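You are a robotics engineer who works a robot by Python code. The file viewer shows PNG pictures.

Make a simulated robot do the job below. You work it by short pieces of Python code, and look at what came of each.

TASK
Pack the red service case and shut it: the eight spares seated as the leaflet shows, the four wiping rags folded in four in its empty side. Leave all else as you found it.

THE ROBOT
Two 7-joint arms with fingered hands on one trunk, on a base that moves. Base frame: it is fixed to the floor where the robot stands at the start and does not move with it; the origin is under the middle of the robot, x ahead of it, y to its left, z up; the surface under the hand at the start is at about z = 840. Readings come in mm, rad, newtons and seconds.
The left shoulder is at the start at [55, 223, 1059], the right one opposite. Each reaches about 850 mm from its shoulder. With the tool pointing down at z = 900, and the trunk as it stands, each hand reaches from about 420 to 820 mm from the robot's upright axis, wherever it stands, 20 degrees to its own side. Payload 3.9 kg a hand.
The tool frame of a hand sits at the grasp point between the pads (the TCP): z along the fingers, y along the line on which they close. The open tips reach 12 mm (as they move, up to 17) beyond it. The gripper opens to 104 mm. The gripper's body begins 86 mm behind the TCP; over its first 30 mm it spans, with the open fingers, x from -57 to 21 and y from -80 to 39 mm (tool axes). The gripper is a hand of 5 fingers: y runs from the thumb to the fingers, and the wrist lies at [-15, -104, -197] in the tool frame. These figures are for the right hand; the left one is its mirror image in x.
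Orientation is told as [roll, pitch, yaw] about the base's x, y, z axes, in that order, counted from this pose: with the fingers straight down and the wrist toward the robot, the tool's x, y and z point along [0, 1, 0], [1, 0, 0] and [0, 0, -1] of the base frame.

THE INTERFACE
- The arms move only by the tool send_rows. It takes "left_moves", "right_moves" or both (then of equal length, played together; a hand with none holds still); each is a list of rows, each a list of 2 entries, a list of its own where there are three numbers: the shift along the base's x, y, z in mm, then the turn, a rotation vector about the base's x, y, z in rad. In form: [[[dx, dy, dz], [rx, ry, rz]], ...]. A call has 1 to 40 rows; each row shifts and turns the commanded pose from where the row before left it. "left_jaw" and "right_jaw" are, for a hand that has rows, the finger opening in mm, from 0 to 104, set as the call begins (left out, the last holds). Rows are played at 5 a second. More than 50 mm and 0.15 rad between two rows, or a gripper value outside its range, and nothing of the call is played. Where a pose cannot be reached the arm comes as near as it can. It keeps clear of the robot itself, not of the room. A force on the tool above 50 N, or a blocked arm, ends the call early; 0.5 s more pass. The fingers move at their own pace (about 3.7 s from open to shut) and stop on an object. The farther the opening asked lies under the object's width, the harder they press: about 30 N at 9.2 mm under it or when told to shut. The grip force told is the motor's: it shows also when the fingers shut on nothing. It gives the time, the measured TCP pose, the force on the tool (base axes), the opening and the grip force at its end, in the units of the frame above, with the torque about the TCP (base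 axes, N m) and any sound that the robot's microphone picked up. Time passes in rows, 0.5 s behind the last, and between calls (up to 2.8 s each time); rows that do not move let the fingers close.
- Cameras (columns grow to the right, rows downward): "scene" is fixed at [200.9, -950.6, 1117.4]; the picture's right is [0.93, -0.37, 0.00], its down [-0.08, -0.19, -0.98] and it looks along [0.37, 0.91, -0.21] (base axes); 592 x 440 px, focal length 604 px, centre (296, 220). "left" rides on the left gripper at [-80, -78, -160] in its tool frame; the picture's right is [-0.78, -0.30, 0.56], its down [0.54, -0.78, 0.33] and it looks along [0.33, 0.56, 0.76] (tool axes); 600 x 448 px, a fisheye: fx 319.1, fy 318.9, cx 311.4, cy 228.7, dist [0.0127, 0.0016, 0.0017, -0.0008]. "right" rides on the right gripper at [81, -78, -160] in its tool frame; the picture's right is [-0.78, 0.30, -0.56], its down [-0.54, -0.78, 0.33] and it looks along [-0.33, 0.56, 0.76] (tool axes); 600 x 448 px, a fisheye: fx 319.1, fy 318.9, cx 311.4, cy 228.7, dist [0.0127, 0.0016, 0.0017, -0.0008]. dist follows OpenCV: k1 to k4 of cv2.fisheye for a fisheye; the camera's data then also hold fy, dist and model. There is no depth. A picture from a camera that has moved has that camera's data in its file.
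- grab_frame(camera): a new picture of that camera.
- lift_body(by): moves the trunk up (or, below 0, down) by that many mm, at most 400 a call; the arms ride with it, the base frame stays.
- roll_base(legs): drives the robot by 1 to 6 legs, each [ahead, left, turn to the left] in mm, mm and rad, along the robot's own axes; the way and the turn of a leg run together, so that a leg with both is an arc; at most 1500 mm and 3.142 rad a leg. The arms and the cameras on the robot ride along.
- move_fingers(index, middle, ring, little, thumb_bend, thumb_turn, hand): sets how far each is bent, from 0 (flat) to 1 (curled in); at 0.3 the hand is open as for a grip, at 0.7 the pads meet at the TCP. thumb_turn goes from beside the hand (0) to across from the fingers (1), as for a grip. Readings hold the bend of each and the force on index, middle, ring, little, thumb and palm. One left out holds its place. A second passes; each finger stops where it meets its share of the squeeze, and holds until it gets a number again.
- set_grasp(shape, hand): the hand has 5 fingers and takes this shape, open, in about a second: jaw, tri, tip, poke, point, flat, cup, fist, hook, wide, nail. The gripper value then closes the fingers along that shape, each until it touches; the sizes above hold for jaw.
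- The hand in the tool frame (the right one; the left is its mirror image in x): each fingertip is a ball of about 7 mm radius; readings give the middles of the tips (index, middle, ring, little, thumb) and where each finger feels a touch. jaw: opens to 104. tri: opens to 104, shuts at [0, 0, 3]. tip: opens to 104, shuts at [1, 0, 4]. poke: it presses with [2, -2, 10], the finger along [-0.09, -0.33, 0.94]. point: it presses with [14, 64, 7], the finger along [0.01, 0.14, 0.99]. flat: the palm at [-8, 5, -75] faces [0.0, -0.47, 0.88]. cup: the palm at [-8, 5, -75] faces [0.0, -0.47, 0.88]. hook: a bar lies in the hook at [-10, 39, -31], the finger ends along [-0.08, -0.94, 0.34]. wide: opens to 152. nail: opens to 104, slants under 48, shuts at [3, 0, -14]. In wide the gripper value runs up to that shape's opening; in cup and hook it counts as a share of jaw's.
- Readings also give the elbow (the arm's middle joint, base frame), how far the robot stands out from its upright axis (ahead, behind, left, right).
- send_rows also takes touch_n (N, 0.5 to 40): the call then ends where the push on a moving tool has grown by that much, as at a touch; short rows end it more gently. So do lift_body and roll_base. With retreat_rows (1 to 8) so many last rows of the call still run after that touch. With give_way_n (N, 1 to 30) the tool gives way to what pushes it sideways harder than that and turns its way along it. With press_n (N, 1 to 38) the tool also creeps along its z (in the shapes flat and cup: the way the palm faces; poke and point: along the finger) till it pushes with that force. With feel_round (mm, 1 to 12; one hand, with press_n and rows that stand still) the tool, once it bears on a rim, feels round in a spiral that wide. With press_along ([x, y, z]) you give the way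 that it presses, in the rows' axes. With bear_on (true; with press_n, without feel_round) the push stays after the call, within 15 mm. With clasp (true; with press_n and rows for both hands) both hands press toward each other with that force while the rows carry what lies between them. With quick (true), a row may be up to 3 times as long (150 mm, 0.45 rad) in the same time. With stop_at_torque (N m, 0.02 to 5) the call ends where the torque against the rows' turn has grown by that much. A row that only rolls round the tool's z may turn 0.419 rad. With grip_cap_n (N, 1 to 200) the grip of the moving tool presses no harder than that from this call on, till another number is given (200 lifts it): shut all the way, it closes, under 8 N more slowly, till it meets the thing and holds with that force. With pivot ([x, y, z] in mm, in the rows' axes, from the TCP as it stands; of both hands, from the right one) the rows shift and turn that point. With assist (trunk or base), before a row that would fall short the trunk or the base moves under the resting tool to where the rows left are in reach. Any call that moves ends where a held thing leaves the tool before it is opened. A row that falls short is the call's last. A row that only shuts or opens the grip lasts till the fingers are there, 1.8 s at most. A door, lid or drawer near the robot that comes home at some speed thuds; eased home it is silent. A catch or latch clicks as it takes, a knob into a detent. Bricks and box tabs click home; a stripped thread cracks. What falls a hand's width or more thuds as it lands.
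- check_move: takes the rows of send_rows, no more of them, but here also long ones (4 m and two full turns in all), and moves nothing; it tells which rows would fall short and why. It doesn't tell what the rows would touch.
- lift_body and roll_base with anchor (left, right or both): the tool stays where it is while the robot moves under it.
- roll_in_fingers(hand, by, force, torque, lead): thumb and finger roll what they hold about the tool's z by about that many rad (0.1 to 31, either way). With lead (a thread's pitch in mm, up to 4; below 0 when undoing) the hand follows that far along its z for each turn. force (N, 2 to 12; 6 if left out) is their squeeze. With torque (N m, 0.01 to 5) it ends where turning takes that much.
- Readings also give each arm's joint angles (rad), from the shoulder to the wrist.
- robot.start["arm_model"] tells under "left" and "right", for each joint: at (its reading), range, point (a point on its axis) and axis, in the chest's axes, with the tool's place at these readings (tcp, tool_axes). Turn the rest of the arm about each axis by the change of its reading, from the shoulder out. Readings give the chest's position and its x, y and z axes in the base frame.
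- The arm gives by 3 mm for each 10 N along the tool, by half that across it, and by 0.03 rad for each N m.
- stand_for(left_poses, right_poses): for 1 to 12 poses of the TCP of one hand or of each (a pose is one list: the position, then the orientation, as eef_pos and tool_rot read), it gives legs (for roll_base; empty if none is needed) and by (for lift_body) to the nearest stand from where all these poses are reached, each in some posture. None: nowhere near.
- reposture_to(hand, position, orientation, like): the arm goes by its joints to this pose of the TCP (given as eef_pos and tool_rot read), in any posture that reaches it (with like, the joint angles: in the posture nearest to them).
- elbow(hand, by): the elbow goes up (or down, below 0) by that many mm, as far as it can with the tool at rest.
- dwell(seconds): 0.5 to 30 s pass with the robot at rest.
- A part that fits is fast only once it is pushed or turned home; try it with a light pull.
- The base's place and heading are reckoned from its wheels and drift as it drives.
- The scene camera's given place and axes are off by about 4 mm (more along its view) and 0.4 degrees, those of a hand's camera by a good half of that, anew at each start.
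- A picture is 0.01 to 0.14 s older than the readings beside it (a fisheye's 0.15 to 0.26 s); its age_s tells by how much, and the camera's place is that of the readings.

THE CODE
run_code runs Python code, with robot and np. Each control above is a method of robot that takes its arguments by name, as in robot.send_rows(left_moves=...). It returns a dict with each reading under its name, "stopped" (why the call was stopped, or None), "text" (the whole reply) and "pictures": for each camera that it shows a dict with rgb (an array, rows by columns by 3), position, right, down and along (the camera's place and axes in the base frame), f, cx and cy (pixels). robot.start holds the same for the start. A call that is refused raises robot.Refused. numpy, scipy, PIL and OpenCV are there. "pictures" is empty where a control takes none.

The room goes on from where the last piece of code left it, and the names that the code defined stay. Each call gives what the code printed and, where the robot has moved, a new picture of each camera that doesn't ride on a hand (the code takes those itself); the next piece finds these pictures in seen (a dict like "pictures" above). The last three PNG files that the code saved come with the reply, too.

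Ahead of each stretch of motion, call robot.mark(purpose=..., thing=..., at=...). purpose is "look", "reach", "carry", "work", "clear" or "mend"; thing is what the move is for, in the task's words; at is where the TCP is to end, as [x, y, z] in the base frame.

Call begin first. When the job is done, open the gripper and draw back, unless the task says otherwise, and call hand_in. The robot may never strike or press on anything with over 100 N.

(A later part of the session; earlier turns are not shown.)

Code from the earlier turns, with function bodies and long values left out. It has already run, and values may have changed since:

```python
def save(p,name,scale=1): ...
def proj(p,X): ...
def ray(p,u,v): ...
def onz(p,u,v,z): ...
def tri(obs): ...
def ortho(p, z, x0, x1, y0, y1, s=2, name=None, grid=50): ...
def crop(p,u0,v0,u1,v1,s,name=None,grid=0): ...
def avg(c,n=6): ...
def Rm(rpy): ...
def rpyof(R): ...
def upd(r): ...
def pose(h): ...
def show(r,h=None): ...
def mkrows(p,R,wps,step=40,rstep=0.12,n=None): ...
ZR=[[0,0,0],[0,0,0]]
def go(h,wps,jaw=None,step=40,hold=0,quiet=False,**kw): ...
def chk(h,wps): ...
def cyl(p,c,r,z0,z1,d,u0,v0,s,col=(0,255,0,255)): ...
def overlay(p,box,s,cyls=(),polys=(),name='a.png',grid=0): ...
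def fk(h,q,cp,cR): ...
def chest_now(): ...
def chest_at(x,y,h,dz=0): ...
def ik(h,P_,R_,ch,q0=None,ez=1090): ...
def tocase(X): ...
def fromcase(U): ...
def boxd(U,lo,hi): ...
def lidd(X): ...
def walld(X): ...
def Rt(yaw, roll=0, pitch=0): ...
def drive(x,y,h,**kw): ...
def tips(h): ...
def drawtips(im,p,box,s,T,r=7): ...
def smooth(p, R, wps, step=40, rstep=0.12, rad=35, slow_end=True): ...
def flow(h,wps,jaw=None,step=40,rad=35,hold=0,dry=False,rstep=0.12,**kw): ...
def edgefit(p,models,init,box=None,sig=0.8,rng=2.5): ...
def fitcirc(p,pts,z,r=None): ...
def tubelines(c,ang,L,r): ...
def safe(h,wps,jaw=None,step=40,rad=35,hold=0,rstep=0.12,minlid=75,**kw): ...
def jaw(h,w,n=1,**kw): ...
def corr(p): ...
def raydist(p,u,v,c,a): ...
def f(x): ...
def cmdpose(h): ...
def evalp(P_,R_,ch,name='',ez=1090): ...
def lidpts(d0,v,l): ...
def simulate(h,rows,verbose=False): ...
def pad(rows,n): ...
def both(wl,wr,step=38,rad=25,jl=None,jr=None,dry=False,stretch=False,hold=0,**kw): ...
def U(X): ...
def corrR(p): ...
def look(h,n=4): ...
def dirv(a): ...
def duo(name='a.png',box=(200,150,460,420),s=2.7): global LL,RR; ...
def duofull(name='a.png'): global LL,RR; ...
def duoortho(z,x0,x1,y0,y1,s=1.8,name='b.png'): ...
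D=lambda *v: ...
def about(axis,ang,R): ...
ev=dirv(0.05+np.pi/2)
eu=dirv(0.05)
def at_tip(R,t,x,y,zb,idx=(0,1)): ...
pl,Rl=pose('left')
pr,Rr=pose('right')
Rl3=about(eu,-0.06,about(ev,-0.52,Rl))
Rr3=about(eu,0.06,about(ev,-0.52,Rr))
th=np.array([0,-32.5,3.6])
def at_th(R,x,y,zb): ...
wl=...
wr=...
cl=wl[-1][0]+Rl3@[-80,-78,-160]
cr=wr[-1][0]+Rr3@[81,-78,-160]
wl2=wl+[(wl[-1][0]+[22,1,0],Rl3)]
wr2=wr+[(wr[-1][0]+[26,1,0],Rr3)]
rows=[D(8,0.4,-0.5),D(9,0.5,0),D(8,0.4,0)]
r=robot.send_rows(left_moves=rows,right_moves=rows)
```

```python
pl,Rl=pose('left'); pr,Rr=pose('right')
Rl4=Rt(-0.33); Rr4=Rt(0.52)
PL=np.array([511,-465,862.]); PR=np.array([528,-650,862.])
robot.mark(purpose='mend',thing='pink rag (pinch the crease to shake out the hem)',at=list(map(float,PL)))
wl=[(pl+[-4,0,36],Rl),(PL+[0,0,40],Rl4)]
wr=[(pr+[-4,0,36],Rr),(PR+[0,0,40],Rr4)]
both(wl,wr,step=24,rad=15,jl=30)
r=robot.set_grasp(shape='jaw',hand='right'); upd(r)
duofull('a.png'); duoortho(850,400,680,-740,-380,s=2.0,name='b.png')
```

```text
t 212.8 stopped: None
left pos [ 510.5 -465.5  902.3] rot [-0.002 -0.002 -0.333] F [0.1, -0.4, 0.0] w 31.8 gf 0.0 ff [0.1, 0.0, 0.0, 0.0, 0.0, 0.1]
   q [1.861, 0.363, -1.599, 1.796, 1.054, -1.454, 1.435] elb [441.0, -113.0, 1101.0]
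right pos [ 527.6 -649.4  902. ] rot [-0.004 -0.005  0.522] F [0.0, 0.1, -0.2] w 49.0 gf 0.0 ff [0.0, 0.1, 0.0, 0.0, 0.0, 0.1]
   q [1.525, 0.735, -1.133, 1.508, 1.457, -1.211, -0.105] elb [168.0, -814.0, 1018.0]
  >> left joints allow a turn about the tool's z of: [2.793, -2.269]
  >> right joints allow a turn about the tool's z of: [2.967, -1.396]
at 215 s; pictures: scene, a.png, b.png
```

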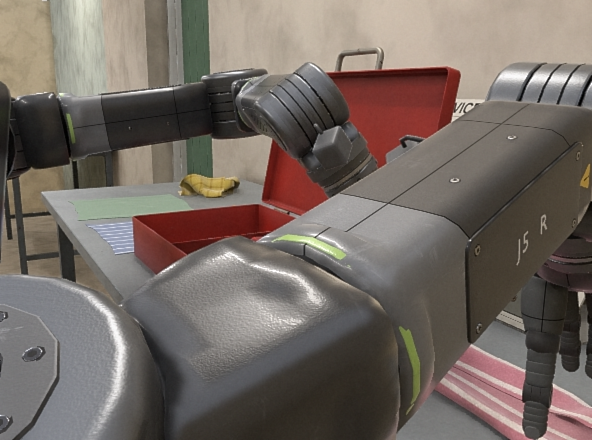

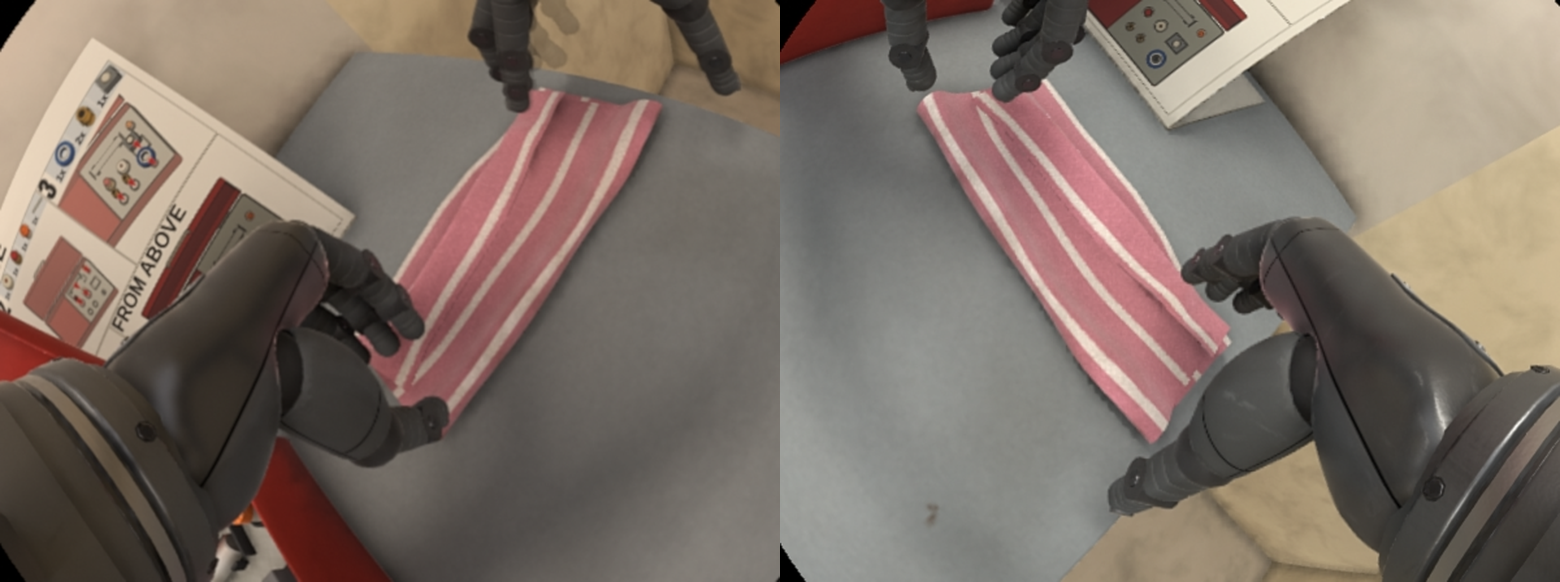

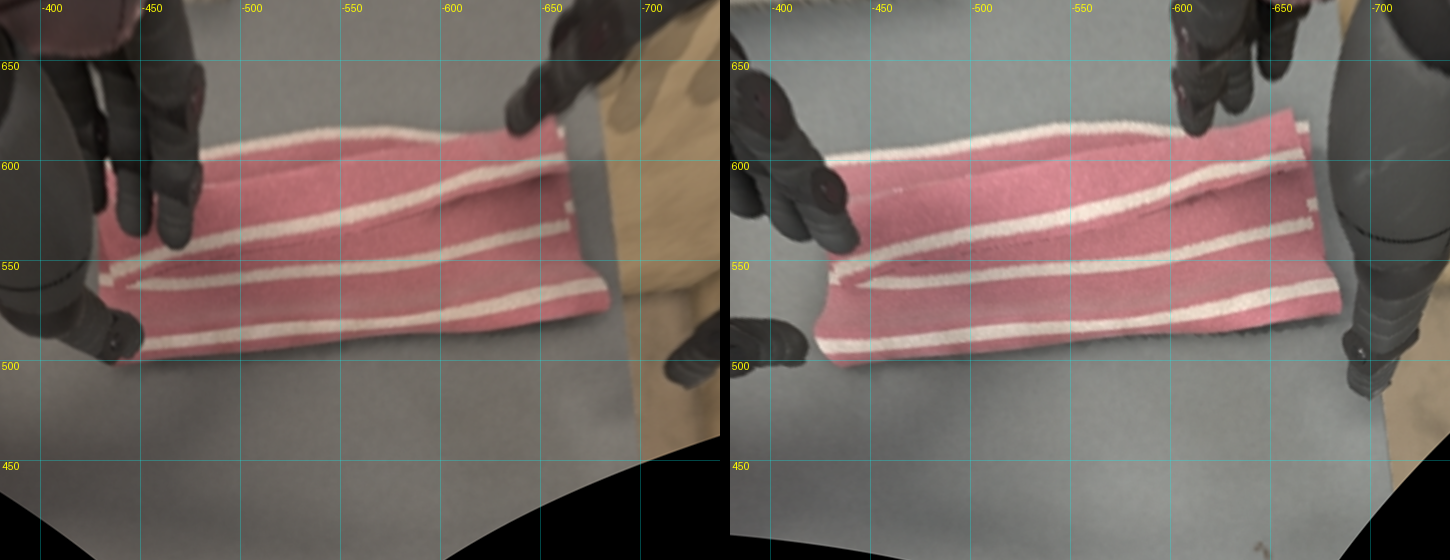

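```python
PL=np.array([510,-466,861.]); PR=np.array([527,-648,861.])
robot.mark(purpose='reach',thing='pink rag (crease)',at=list(map(float,PL)))
pl,Rl=pose('left'); pr,Rr=pose('right')
n=12
w=np.array([.3,.4,.5,.6,.7,.8,1,1.2,1.5,1.7,1.7,1.3]); w/=w.sum()
rl=[D(*((PL-pl)*k)) for k in w]; rr=[D(*((PR-pr)*k)) for k in w]
r=robot.send_rows(left_moves=rl,right_moves=rr,left_jaw=30,right_jaw=30); upd(r); show(r,'left'); show(r,'right')
rows=[D(0,0,-4)]+[ZR]*4
r=robot.send_rows(left_moves=rows,right_moves=rows,press_n=5); upd(r); show(r,'left'); show(r,'right')
duofull('a.png')
```

```text
t 218.4 stopped: None
left pos [ 510.3 -466.1  860.5] rot [-0.002 -0.002 -0.333] F [-0.1, -0.6, 0.0] w 31.2 gf 0.1 ff [0.0, 0.0, 0.0, 0.1, 0.0, 0.0]
   q [1.799, 0.36, -1.658, 1.805, 0.974, -1.405, 1.482] elb [443.0, -115.0, 1081.0]
  >> left joints allow a turn about the tool's z of: [2.967, -2.269]
  >> right joints allow a turn about the tool's z of: [3.142, -1.396]
t 218.4 stopped: None
right pos [ 526.6 -646.3  861.9] rot [-0.002 -0.005  0.522] F [0.0, -0.1, 0.0] w 30.5 gf 0.1 ff [0.0, 0.1, 0.1, 0.0, 0.0, 0.0]
   q [1.452, 0.74, -1.147, 1.527, 1.414, -1.143, -0.106] elb [162.0, -814.0, 999.0]
  >> left joints allow a turn about the tool's z of: [2.967, -2.269]
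  >> right joints allow a turn about the tool's z of: [3.142, -1.396]
t 220.0 stopped: None
left pos [ 510.5 -465.7  852.6] rot [-0.002 -0.009 -0.333] F [0.1, -1.0, 5.6] w 31.5 gf 0.0 ff [0.0, 0.0, 0.0, 0.0, 0.0, 0.0]
   q [1.782, 0.361, -1.667, 1.805, 0.948, -1.395, 1.489] elb [443.0, -115.0, 1075.0]
  >> left joints allow a turn about the tool's z of: [2.967, -2.269]
  >> right joints allow a turn about the tool's z of: [3.142, -1.571]
t 220.0 stopped: None
right pos [ 527.2 -646.1  853.2] rot [-0.002 -0.009  0.522] F [-0.8, 0.0, 5.6] w 28.8 gf 0.1 ff [0.1, 0.0, 0.0, 0.0, 0.1, 0.1]
   q [1.433, 0.738, -1.148, 1.518, 1.405, -1.124, -0.113] elb [162.0, -813.0, 994.0]
  >> left joints allow a turn about the tool's z of: [2.967, -2.269]
  >> right joints allow a turn about the tool's z of: [3.142, -1.571]
at 220 s; pictures: scene, a.png
```

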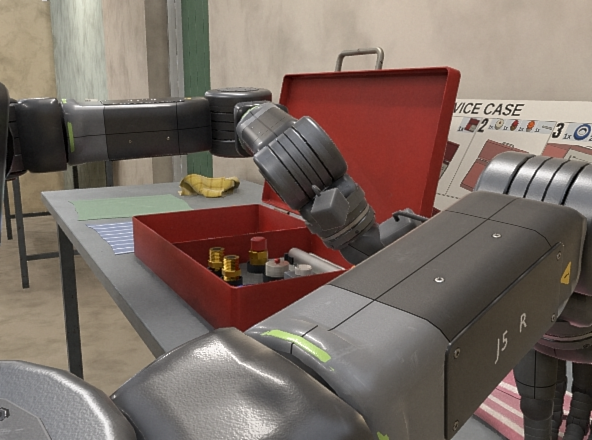

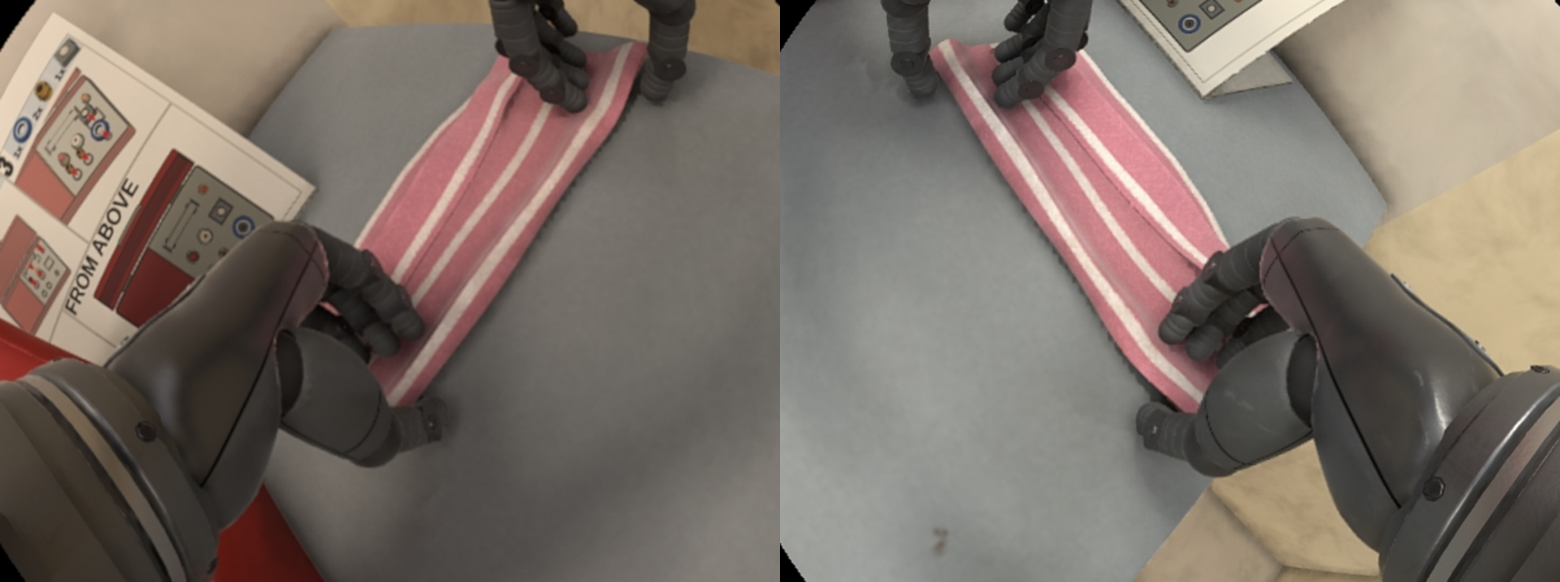

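```python
robot.mark(purpose='work',thing='pink rag (pinch the crease)',at=list(map(float,pose('left')[0]+dirv(-0.33)*12)))
rl=[D(*(dirv(-0.33)*2))]*6+[ZR]*3; rr=[D(*(dirv(0.52)*2))]*6+[ZR]*3
r=robot.send_rows(left_moves=rl,right_moves=rr,left_jaw=0,right_jaw=0,grip_cap_n=25,press_n=4); upd(r); show(r,'left'); show(r,'right')
duofull('a.png')
```

```text
t 222.1 stopped: None
left pos [ 521.3 -469.4  854.3] rot [-0.003 -0.003 -0.333] F [-0.6, -0.7, 5.0] w 0.0 gf 25.0 ff [0.0, 0.1, 0.0, 0.1, 0.0, 0.1]
   q [1.78, 0.353, -1.658, 1.758, 0.962, -1.379, 1.452] elb [443.0, -117.0, 1075.0]
  >> left joints allow a turn about the tool's z of: [2.793, -2.269]
  >> right joints allow a turn about the tool's z of: [2.967, -1.396]
t 222.1 stopped: None
right pos [ 537.1 -640.   853.5] rot [-0.002 -0.002  0.522] F [-0.6, -0.2, 3.2] w 0.0 gf 24.9 ff [0.1, 0.0, 0.1, 0.0, 0.1, 0.1]
   q [1.445, 0.698, -1.152, 1.478, 1.398, -1.134, -0.115] elb [173.0, -806.0, 995.0]
  >> left joints allow a turn about the tool's z of: [2.793, -2.269]
  >> right joints allow a turn about the tool's z of: [2.967, -1.396]
at 222 s; pictures: scene, a.png
```

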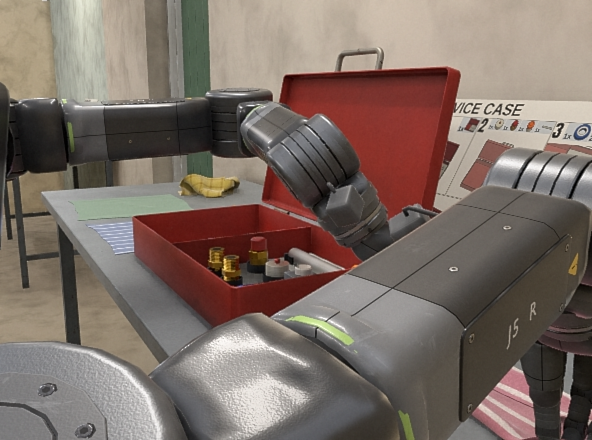

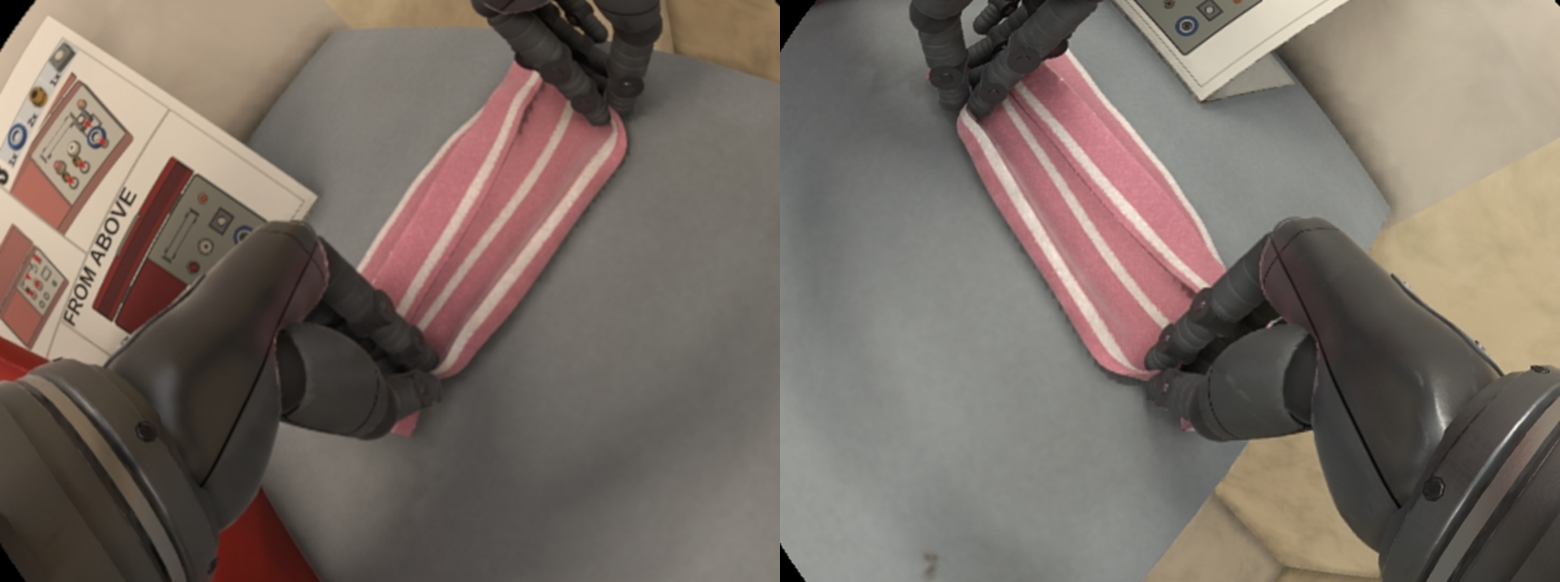

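```python
pl,Rl=pose('left'); pr,Rr=pose('right')
wl=[(pl+[0,1,40],Rl),(pl+[-5,4,150],Rl)]; wr=[(pr+[0,-1,40],Rr),(pr+[-5,0,151],Rr)]
both(wl,wr,step=25,rad=10,dry=True)
robot.mark(purpose='mend',thing='pink rag (hang it from the crease)',at=list(map(float,wl[-1][0])))
both(wl,wr,step=25,rad=10)
duofull('a.png')
```

```text
7 rows ok
sim gaps: arm-lid 119 cam-lid 273 hand-lid 114 wall 337; end elbow [ 431. -118. 1150.] [ 2.01  0.34 -1.48  1.67  1.24 -1.55  1.29]
sim gaps: arm-lid 386 cam-lid 334 hand-lid 276 wall 341; end elbow [ 194. -797. 1066.] [ 1.71  0.65 -1.08  1.39  1.52 -1.4  -0.09]
t 224.4 stopped: None
left pos [ 516.4 -465.3 1001.7] rot [-0.002 -0.002 -0.333] F [0.0, -1.7, -0.1] w 0.0 gf 25.4 ff [0.0, 0.0, 0.0, 0.0, 0.1, 0.1]
   q [2.019, 0.346, -1.487, 1.691, 1.237, -1.545, 1.302] elb [430.0, -116.0, 1152.0]
right pos [ 532.6 -640.2 1002.3] rot [0.    0.    0.522] F [-0.2, 1.3, -0.3] w 0.0 gf 25.2 ff [0.1, 0.0, 0.1, 0.1, 0.1, 0.0]
   q [1.712, 0.648, -1.077, 1.403, 1.522, -1.401, -0.082] elb [193.0, -798.0, 1065.0]
  >> left joints allow a turn about the tool's z of: [2.443, -1.745]
  >> right joints allow a turn about the tool's z of: [2.793, -1.222]
at 226 s; pictures: scene, a.png
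```

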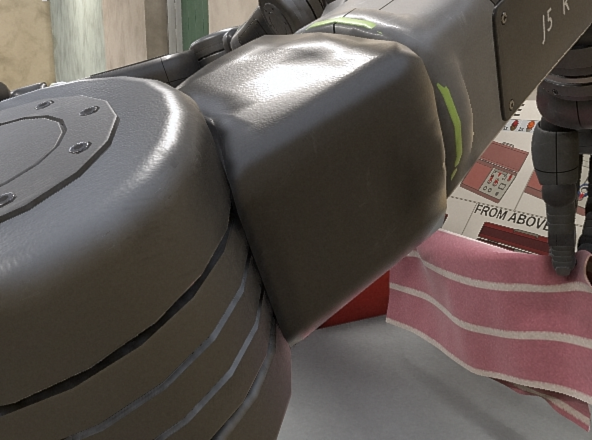

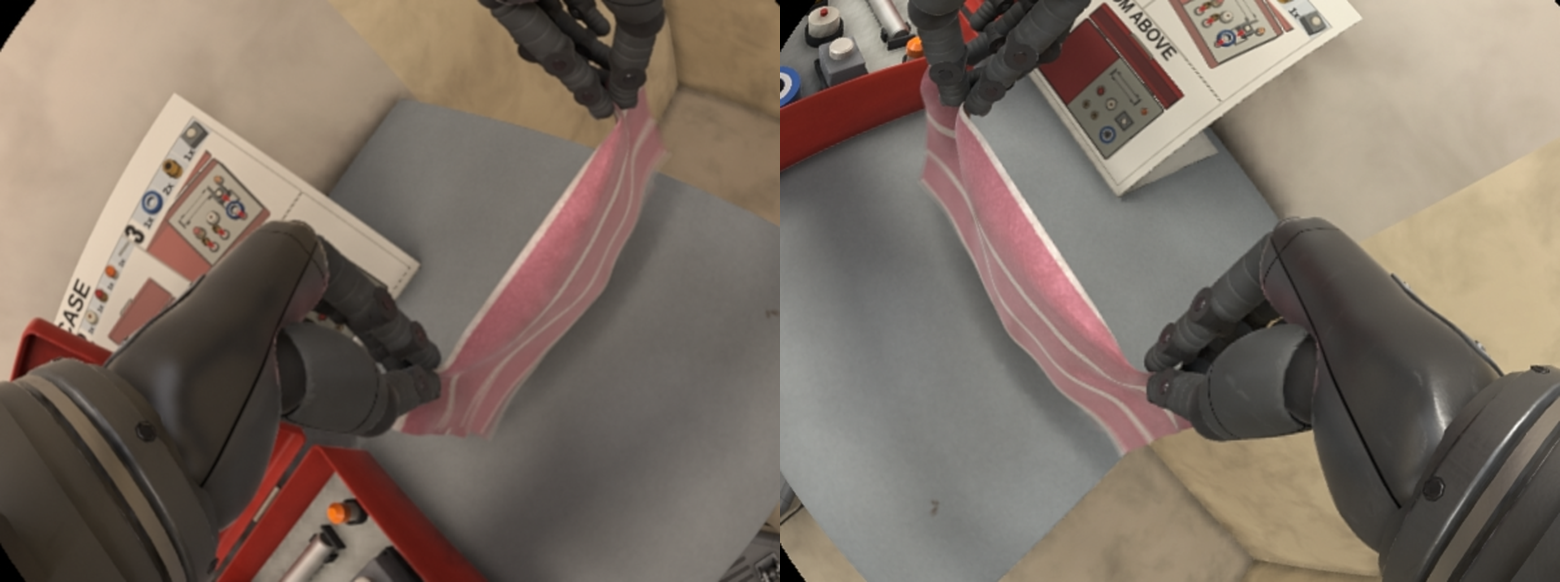

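```python
sc=avg('scene',6); crop(sc,370,210,592,440,4,'c.png',grid=20)
```

```text
at 227 s; pictures: c.png
```

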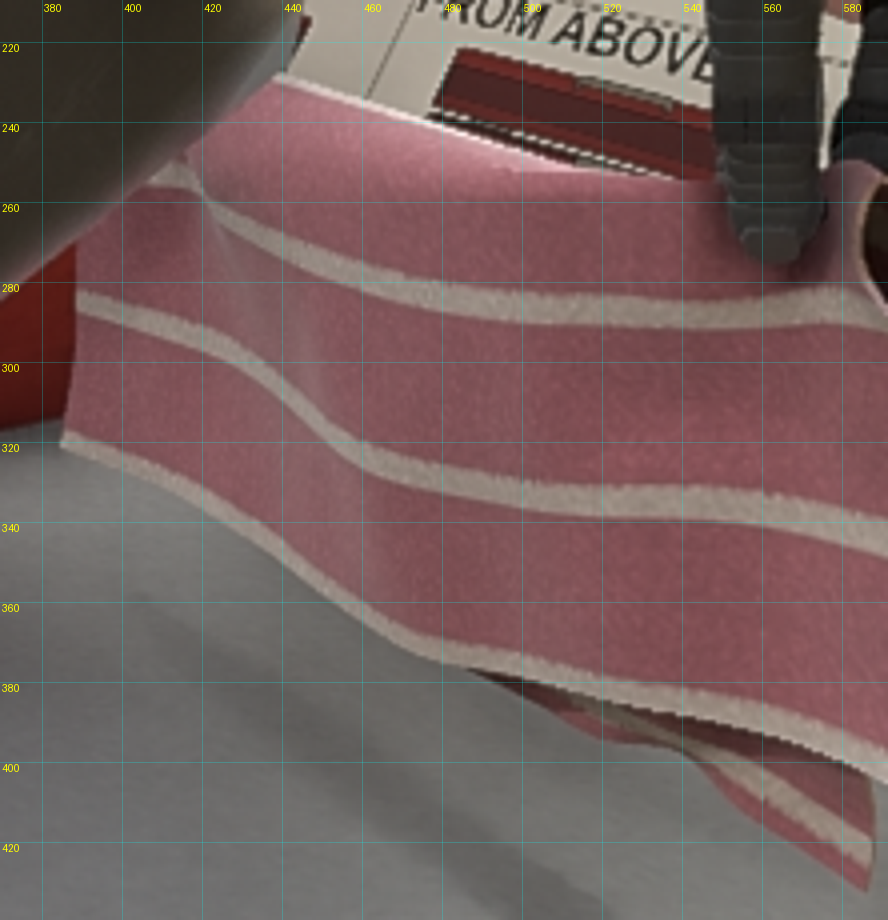

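```python
pl,Rl=pose('left'); pr,Rr=pose('right')
eu=dirv(0.09); ev=dirv(0.09+np.pi/2)
def rel(du,dv,z,pitch):
    return ([np.r_[(pl+eu*du+ev*dv)[:2],z],about(ev,pitch,Rl)],[np.r_[(pr+eu*du+ev*dv)[:2],z],about(ev,pitch,Rr)])
W=[rel(-85,14,1003,0),rel(-72,14,990,0),rel(-25,14,945,0.05),rel(25,14,897,0.1),rel(58,14,868,0.15)]
wl=[tuple(w[0]) for w in W]; wr=[tuple(w[1]) for w in W]
both(wl,wr,step=18,rad=10,dry=True)
```

```text
16 rows ok
sim gaps: arm-lid 106 cam-lid 204 hand-lid 68 wall 277; end elbow [ 445.  -99. 1074.] [ 1.78  0.41 -1.59  1.54  1.18 -1.3   1.17]
sim gaps: arm-lid 337 cam-lid 276 hand-lid 254 wall 282; end elbow [ 245. -745. 1021.] [ 1.58  0.43 -1.19  1.05  1.46 -1.29 -0.24]
at 227 s; pictures: scene
```

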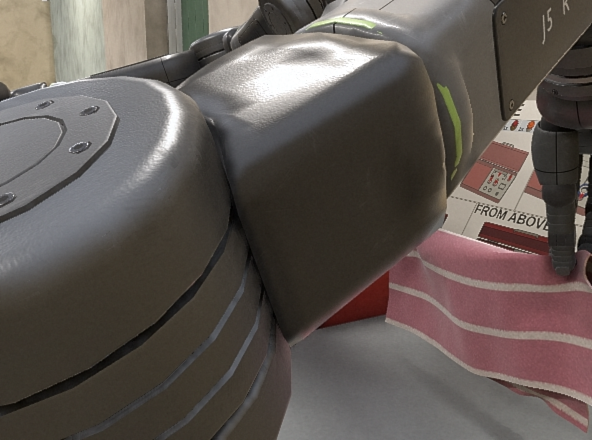

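```python
robot.mark(purpose='work',thing='pink rag (lay it down folded in two)',at=list(map(float,wl[-1][0])))
both(wl,wr,step=16,rad=10)
duofull('a.png'); duoortho(850,380,660,-720,-360,s=2.0,name='b.png')
```

```text
t 231.9 stopped: None
left pos [ 573.1 -447.2  867.8] rot [-0.061  0.133 -0.335] F [0.0, -1.6, -0.3] w 0.0 gf 24.8 ff [0.0, 0.0, 0.1, 0.0, 0.0, 0.0]
   q [1.768, 0.41, -1.571, 1.546, 1.164, -1.312, 1.173] elb [443.0, -98.0, 1072.0]
right pos [ 589.3 -622.3  867.8] rot [0.065 0.136 0.531] F [-0.2, 1.1, 0.1] w 0.0 gf 24.4 ff [0.0, 0.0, 0.1, 0.0, 0.0, 0.0]
   q [1.569, 0.424, -1.164, 1.051, 1.452, -1.306, -0.239] elb [243.0, -745.0, 1019.0]
  >> left joints allow a turn about the tool's z of: [1.92, -1.745]
  >> right joints allow a turn about the tool's z of: [2.094, -0.524]
at 232 s; pictures: scene, a.png, b.png
```

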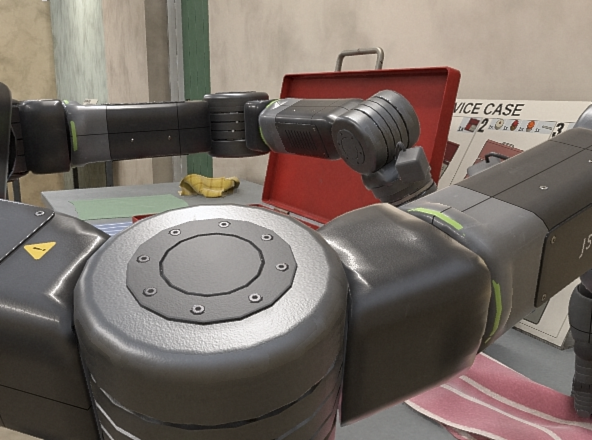

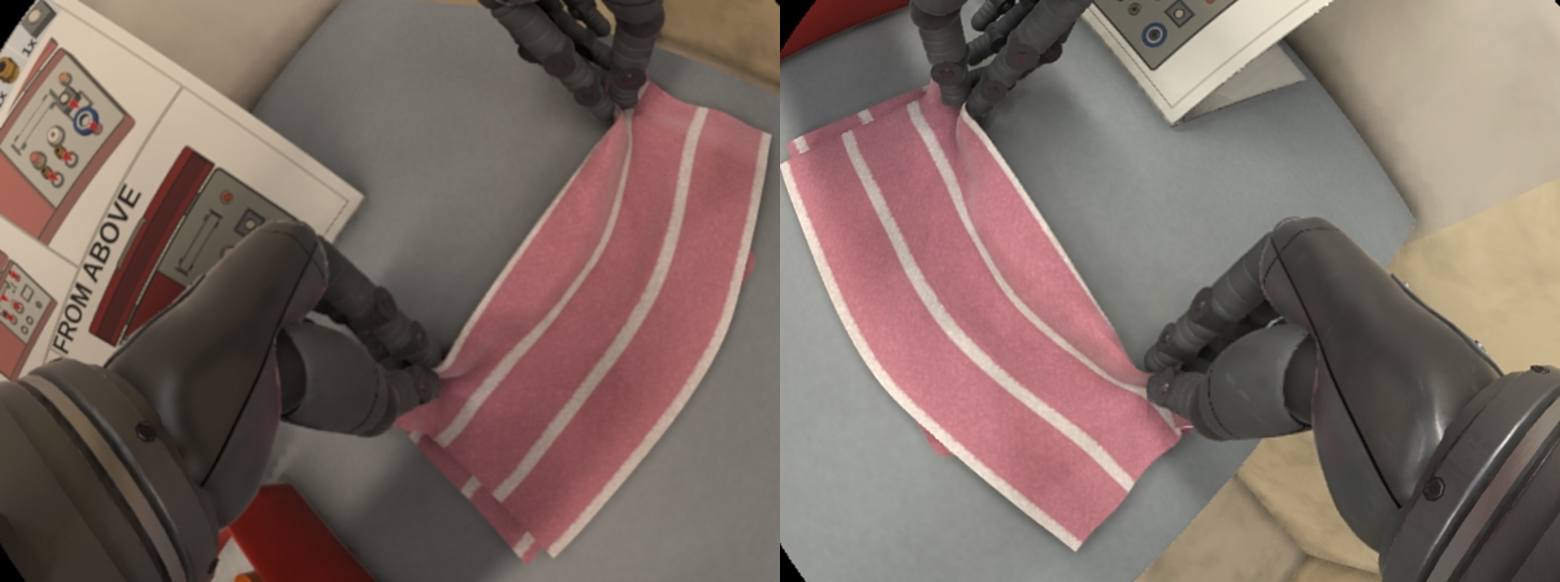

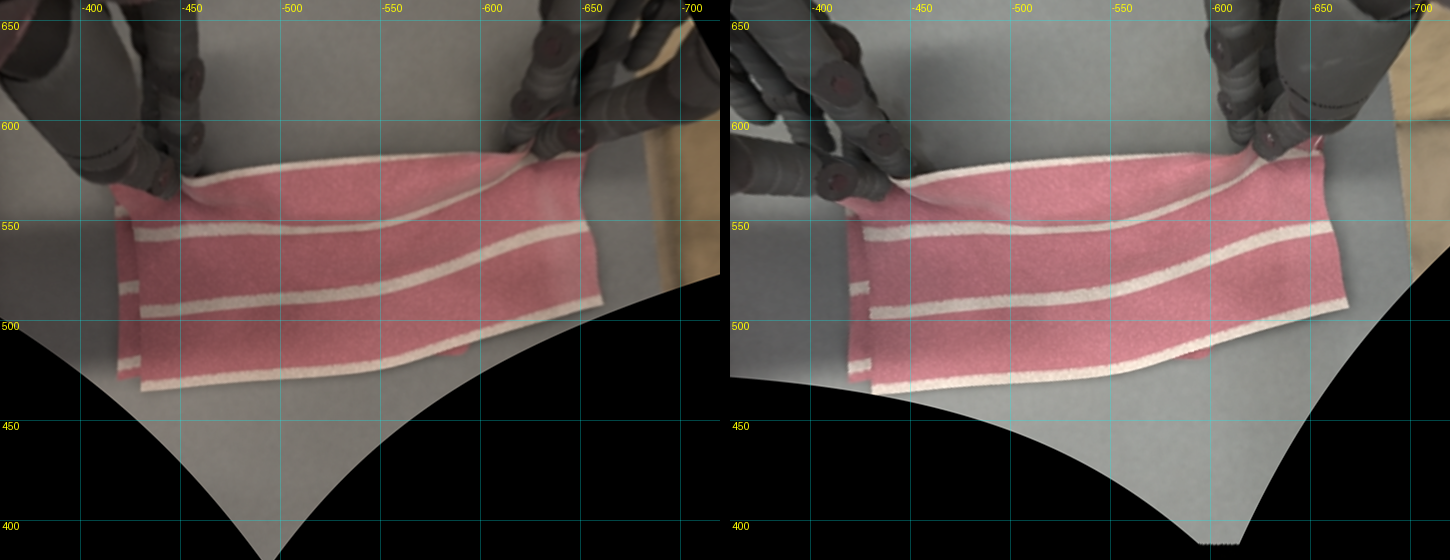

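```python
pl,Rl=pose('left'); pr,Rr=pose('right')
robot.mark(purpose='clear',thing='pink rag',at=list(map(float,pl+[-10,0,70])))
rows=[D(2,0,0),D(3,0,1),D(3,0,1),D(3,0,2),D(2,0,6),D(0,0,14),D(-6,0,20),D(-12,0,18),D(-14,0,10)]
r=robot.send_rows(left_moves=rows,right_moves=rows,left_jaw=40,right_jaw=40); upd(r); show(r,'left'); show(r,'right')
duofull('a.png'); duoortho(848,380,660,-720,-360,s=2.0,name='b.png')
```

```text
t 234.2 stopped: None
left pos [ 553.4 -446.5  939.8] rot [-0.061  0.133 -0.335] F [0.3, -0.6, -0.2] w 39.0 gf 0.2 ff [0.1, 0.1, 0.1, 0.0, 0.0, 0.1]
   q [1.887, 0.41, -1.508, 1.583, 1.271, -1.431, 1.173] elb [439.0, -97.0, 1110.0]
  >> left joints allow a turn about the tool's z of: [2.094, -1.745]
  >> right joints allow a turn about the tool's z of: [2.269, -0.698]
t 234.2 stopped: None
right pos [ 570.3 -622.6  939.1] rot [0.063 0.134 0.531] F [0.3, 0.0, 0.0] w 40.2 gf 0.1 ff [0.0, 0.1, 0.1, 0.1, 0.1, 0.0]
   q [1.681, 0.466, -1.152, 1.129, 1.504, -1.415, -0.168] elb [236.0, -756.0, 1053.1]
  >> left joints allow a turn about the tool's z of: [2.094, -1.745]
  >> right joints allow a turn about the tool's z of: [2.269, -0.698]
at 234 s; pictures: scene, a.png, b.png
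```

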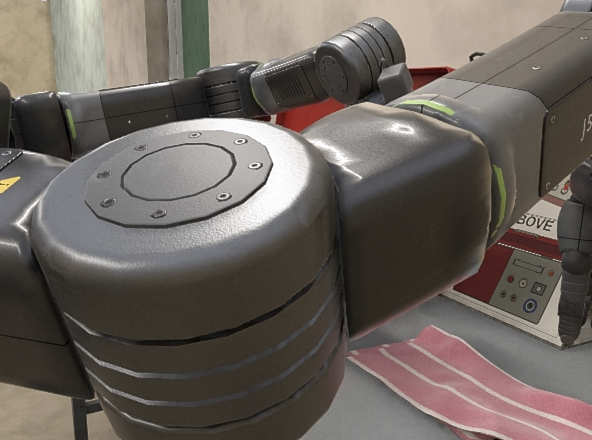

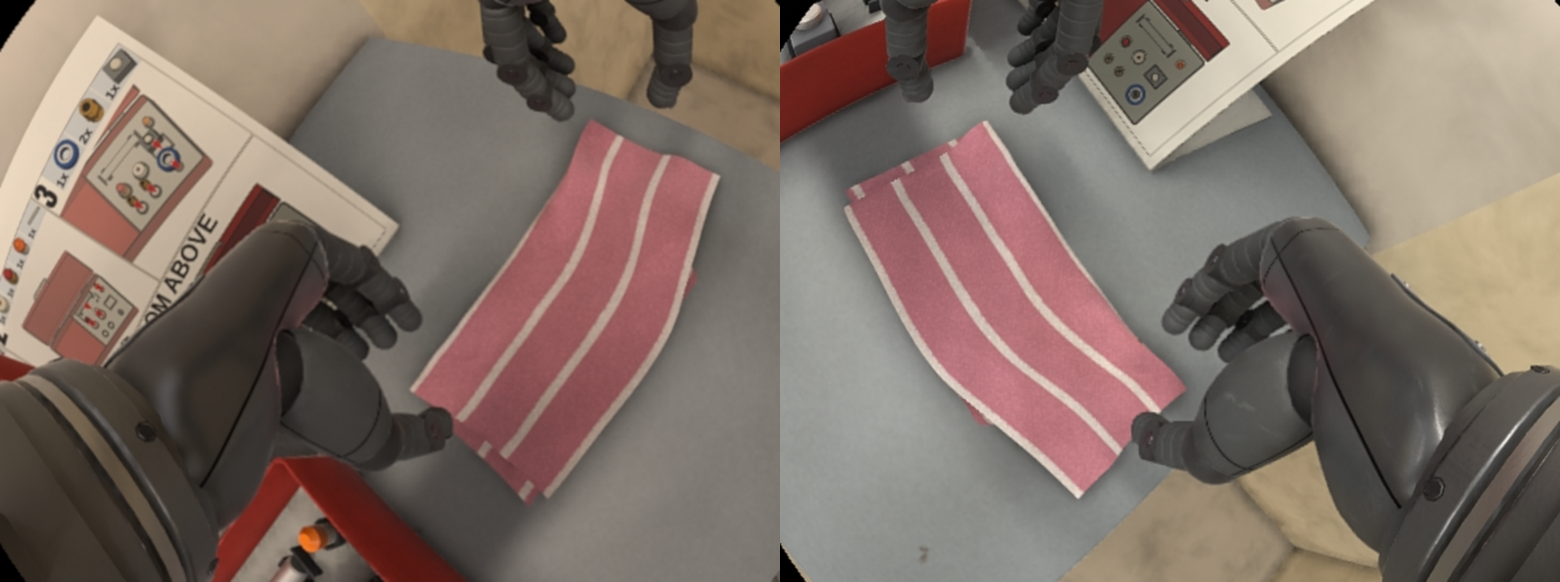

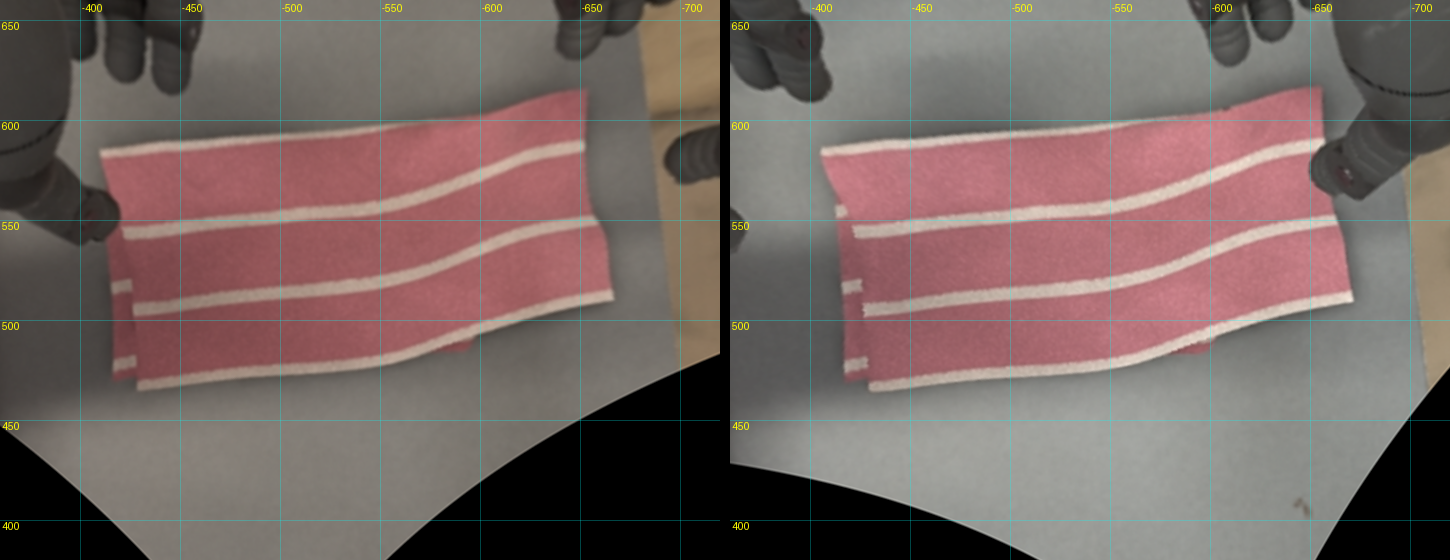

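```python
pl,Rl=pose('left'); pr,Rr=pose('right')
C=np.array([535,-537,0.]); Rp=Rt(-1.45)
wl=[(np.array([535,-480,945.]),Rt(-0.9)),(C+[0,0,925],Rp),(C+[0,0,880],Rp)]
wr=[(np.array([520,-720,975.]),Rt(0.35)),(np.array([470,-760,995.]),Rt(0.2)),(np.array([440,-770,1000.]),Rt(0.1))]
both(wl,wr,step=30,rad=20,dry=True)
print(tocase(np.array([447,-3,900.])) if True else 0)
```

```text
11 rows ok
sim gaps: arm-lid 93 cam-lid 216 hand-lid 92 wall 304; end elbow [ 444. -146. 1040.] [ 1.66  0.26 -1.4   1.3   1.55 -1.06 -0.15]
sim gaps: arm-lid 380 cam-lid 323 hand-lid 282 wall 316; end elbow [  76. -860. 1058.] [ 1.66  1.06 -1.04  1.67  1.46 -1.41  0.19]
[-115.90009242  -95.71007564  900.        ]
at 234 s; pictures: scene
```

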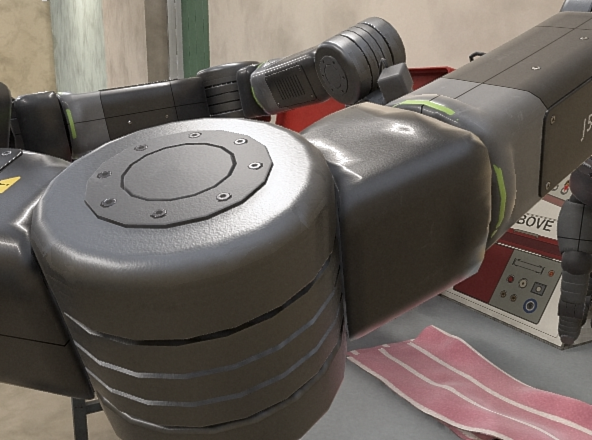

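```python
wl=[(np.array([535,-480,945.]),Rt(-0.9)),(C+[0,0,925],Rp),(C+[0,0,864],Rp)]
wr=[(np.array([520,-715,975.]),Rt(0.45)),(np.array([450,-740,1000.]),Rt(0.4))]
robot.mark(purpose='reach',thing='pink rag (middle, for the second fold)',at=list(map(float,C+[0,0,853])))
both(wl,wr,step=28,rad=20,jl=50)
r=robot.send_rows(left_moves=[D(0,0,-5),D(0,0,-3)]+[ZR]*4,press_n=5); upd(r); show(r,'left')
duofull('a.png')
```

```text
t 237.6 stopped: None
left pos [ 535.4 -537.5  863.7] rot [-0.002  0.    -1.447] F [0.1, -0.7, 0.0] w 49.5 gf 0.0 ff [0.1, 0.1, 0.1, 0.0, 0.1, 0.0]
   q [1.642, 0.274, -1.424, 1.312, 1.548, -1.028, -0.148] elb [442.0, -143.0, 1035.0]
right pos [ 449.1 -739.4  999.7] rot [0.005 0.    0.4  ] F [0.0, 0.0, -0.4] w 40.2 gf 0.1 ff [0.1, 0.1, 0.0, 0.1, 0.0, 0.0]
   q [1.648, 0.984, -1.005, 1.604, 1.599, -1.428, -0.084] elb [97.1, -853.0, 1055.1]
  >> left joints allow a turn about the tool's z of: [0.873, -2.443]
  >> right joints allow a turn about the tool's z of: [3.142, -1.396]
t 239.2 stopped: None
left pos [ 535.5 -537.9  852.9] rot [-0.002 -0.002 -1.447] F [-0.4, 0.3, 5.0] w 50.2 gf 0.1 ff [0.1, 0.0, 0.0, 0.1, 0.1, 0.0]
   q [1.62, 0.272, -1.426, 1.307, 1.536, -1.012, -0.154] elb [441.0, -143.0, 1028.0]
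  >> left joints allow a turn about the tool's z of: [0.873, -2.443]
at 239 s; pictures: scene, a.png
```

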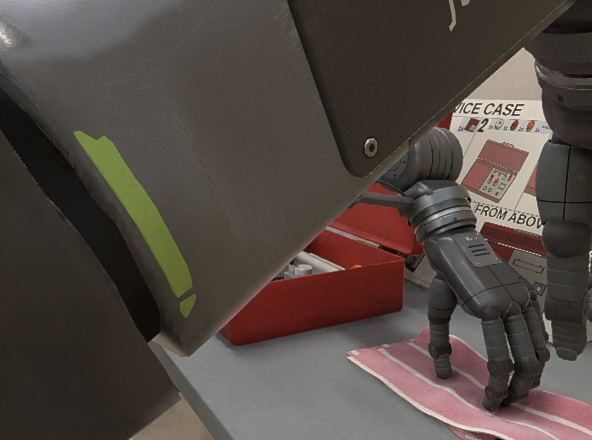

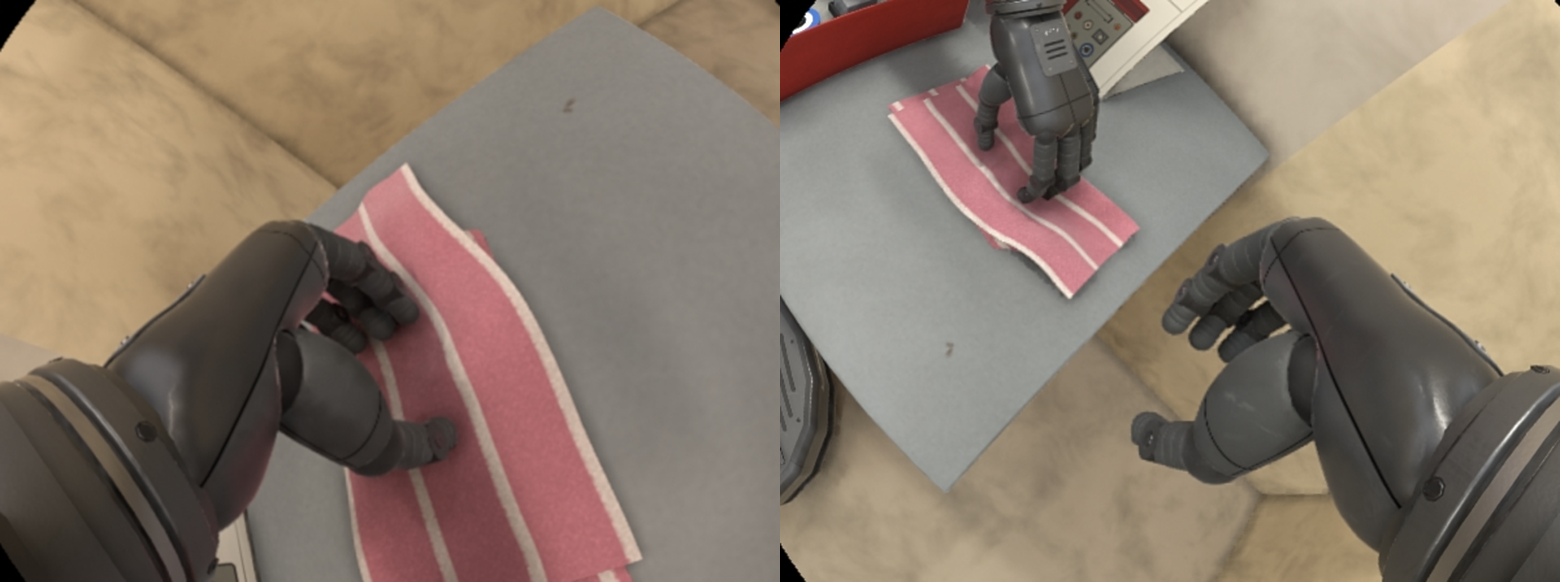

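```python
robot.mark(purpose='work',thing='pink rag (pinch both layers at the middle)',at=list(map(float,pose('left')[0])))
r=robot.send_rows(left_moves=[ZR]*11,left_jaw=0,grip_cap_n=25,press_n=5); upd(r); show(r,'left')
duofull('a.png'); sc=avg('scene',4); crop(sc,330,290,592,440,4,'c.png')
```

```text
t 243.9 stopped: None
left pos [ 535.2 -538.2  853.5] rot [ 0.    -0.003 -1.447] F [0.8, -0.5, 5.0] w 0.0 gf 25.2 ff [0.0, 0.0, 0.2, 0.0, 0.1, 0.1]
   q [1.62, 0.272, -1.424, 1.311, 1.532, -1.012, -0.152] elb [441.0, -143.0, 1028.0]
  >> left joints allow a turn about the tool's z of: [0.873, -2.443]
at 244 s; pictures: scene, a.png, c.png
```

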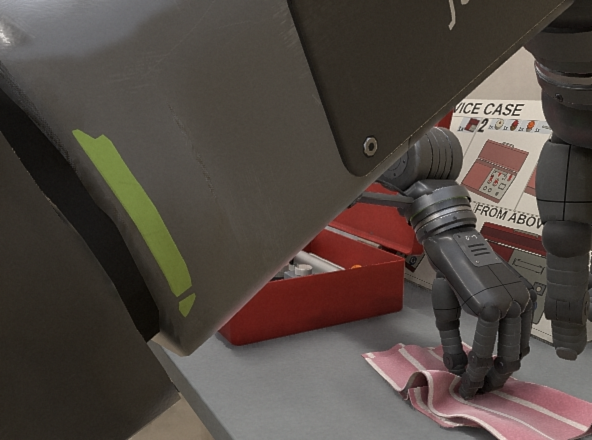

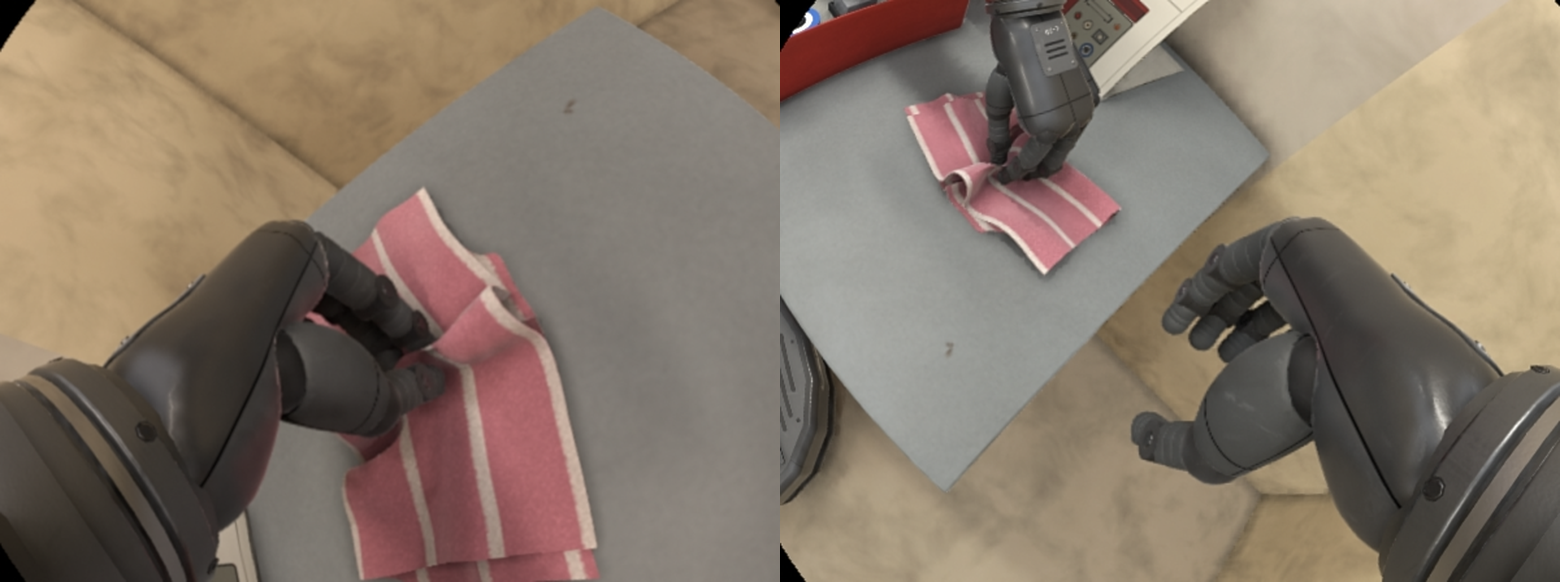

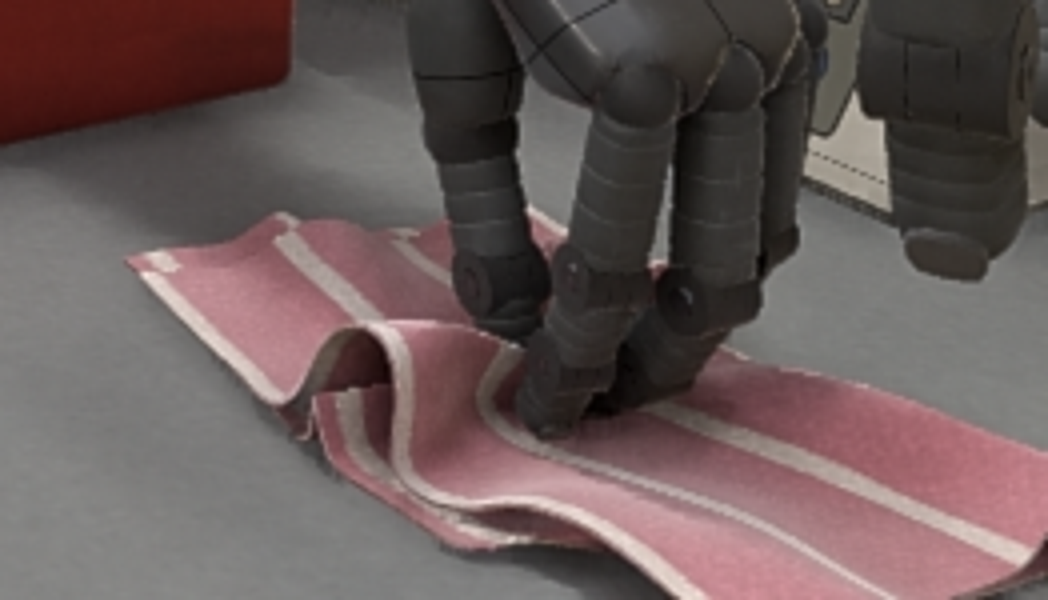

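```python
pl,Rl=pose('left')
robot.mark(purpose='work',thing='pink rag (second fold: hang it from its middle)',at=list(map(float,pl+[0,0,175])))
r=robot.send_rows(left_moves=[D(0,0,8),D(0,0,14)]+[D(-2,0,20)]*7+[D(0,0,13)]); upd(r); show(r,'left')
duofull('a.png'); sc=avg('scene',4); crop(sc,330,170,592,440,3,'c.png')
```

```text
t 247.0 stopped: None
left pos [ 520.9 -537.  1025.8] rot [-0.002  0.    -1.447] F [0.3, -0.7, -0.4] w 0.0 gf 25.2 ff [0.1, 0.0, 0.0, 0.1, 0.0, 0.0]
   q [1.901, 0.223, -1.295, 1.232, 1.702, -1.276, -0.11] elb [435.0, -158.0, 1120.0]
  >> left joints allow a turn about the tool's z of: [0.873, -2.269]
at 247 s; pictures: scene, a.png, c.png
```

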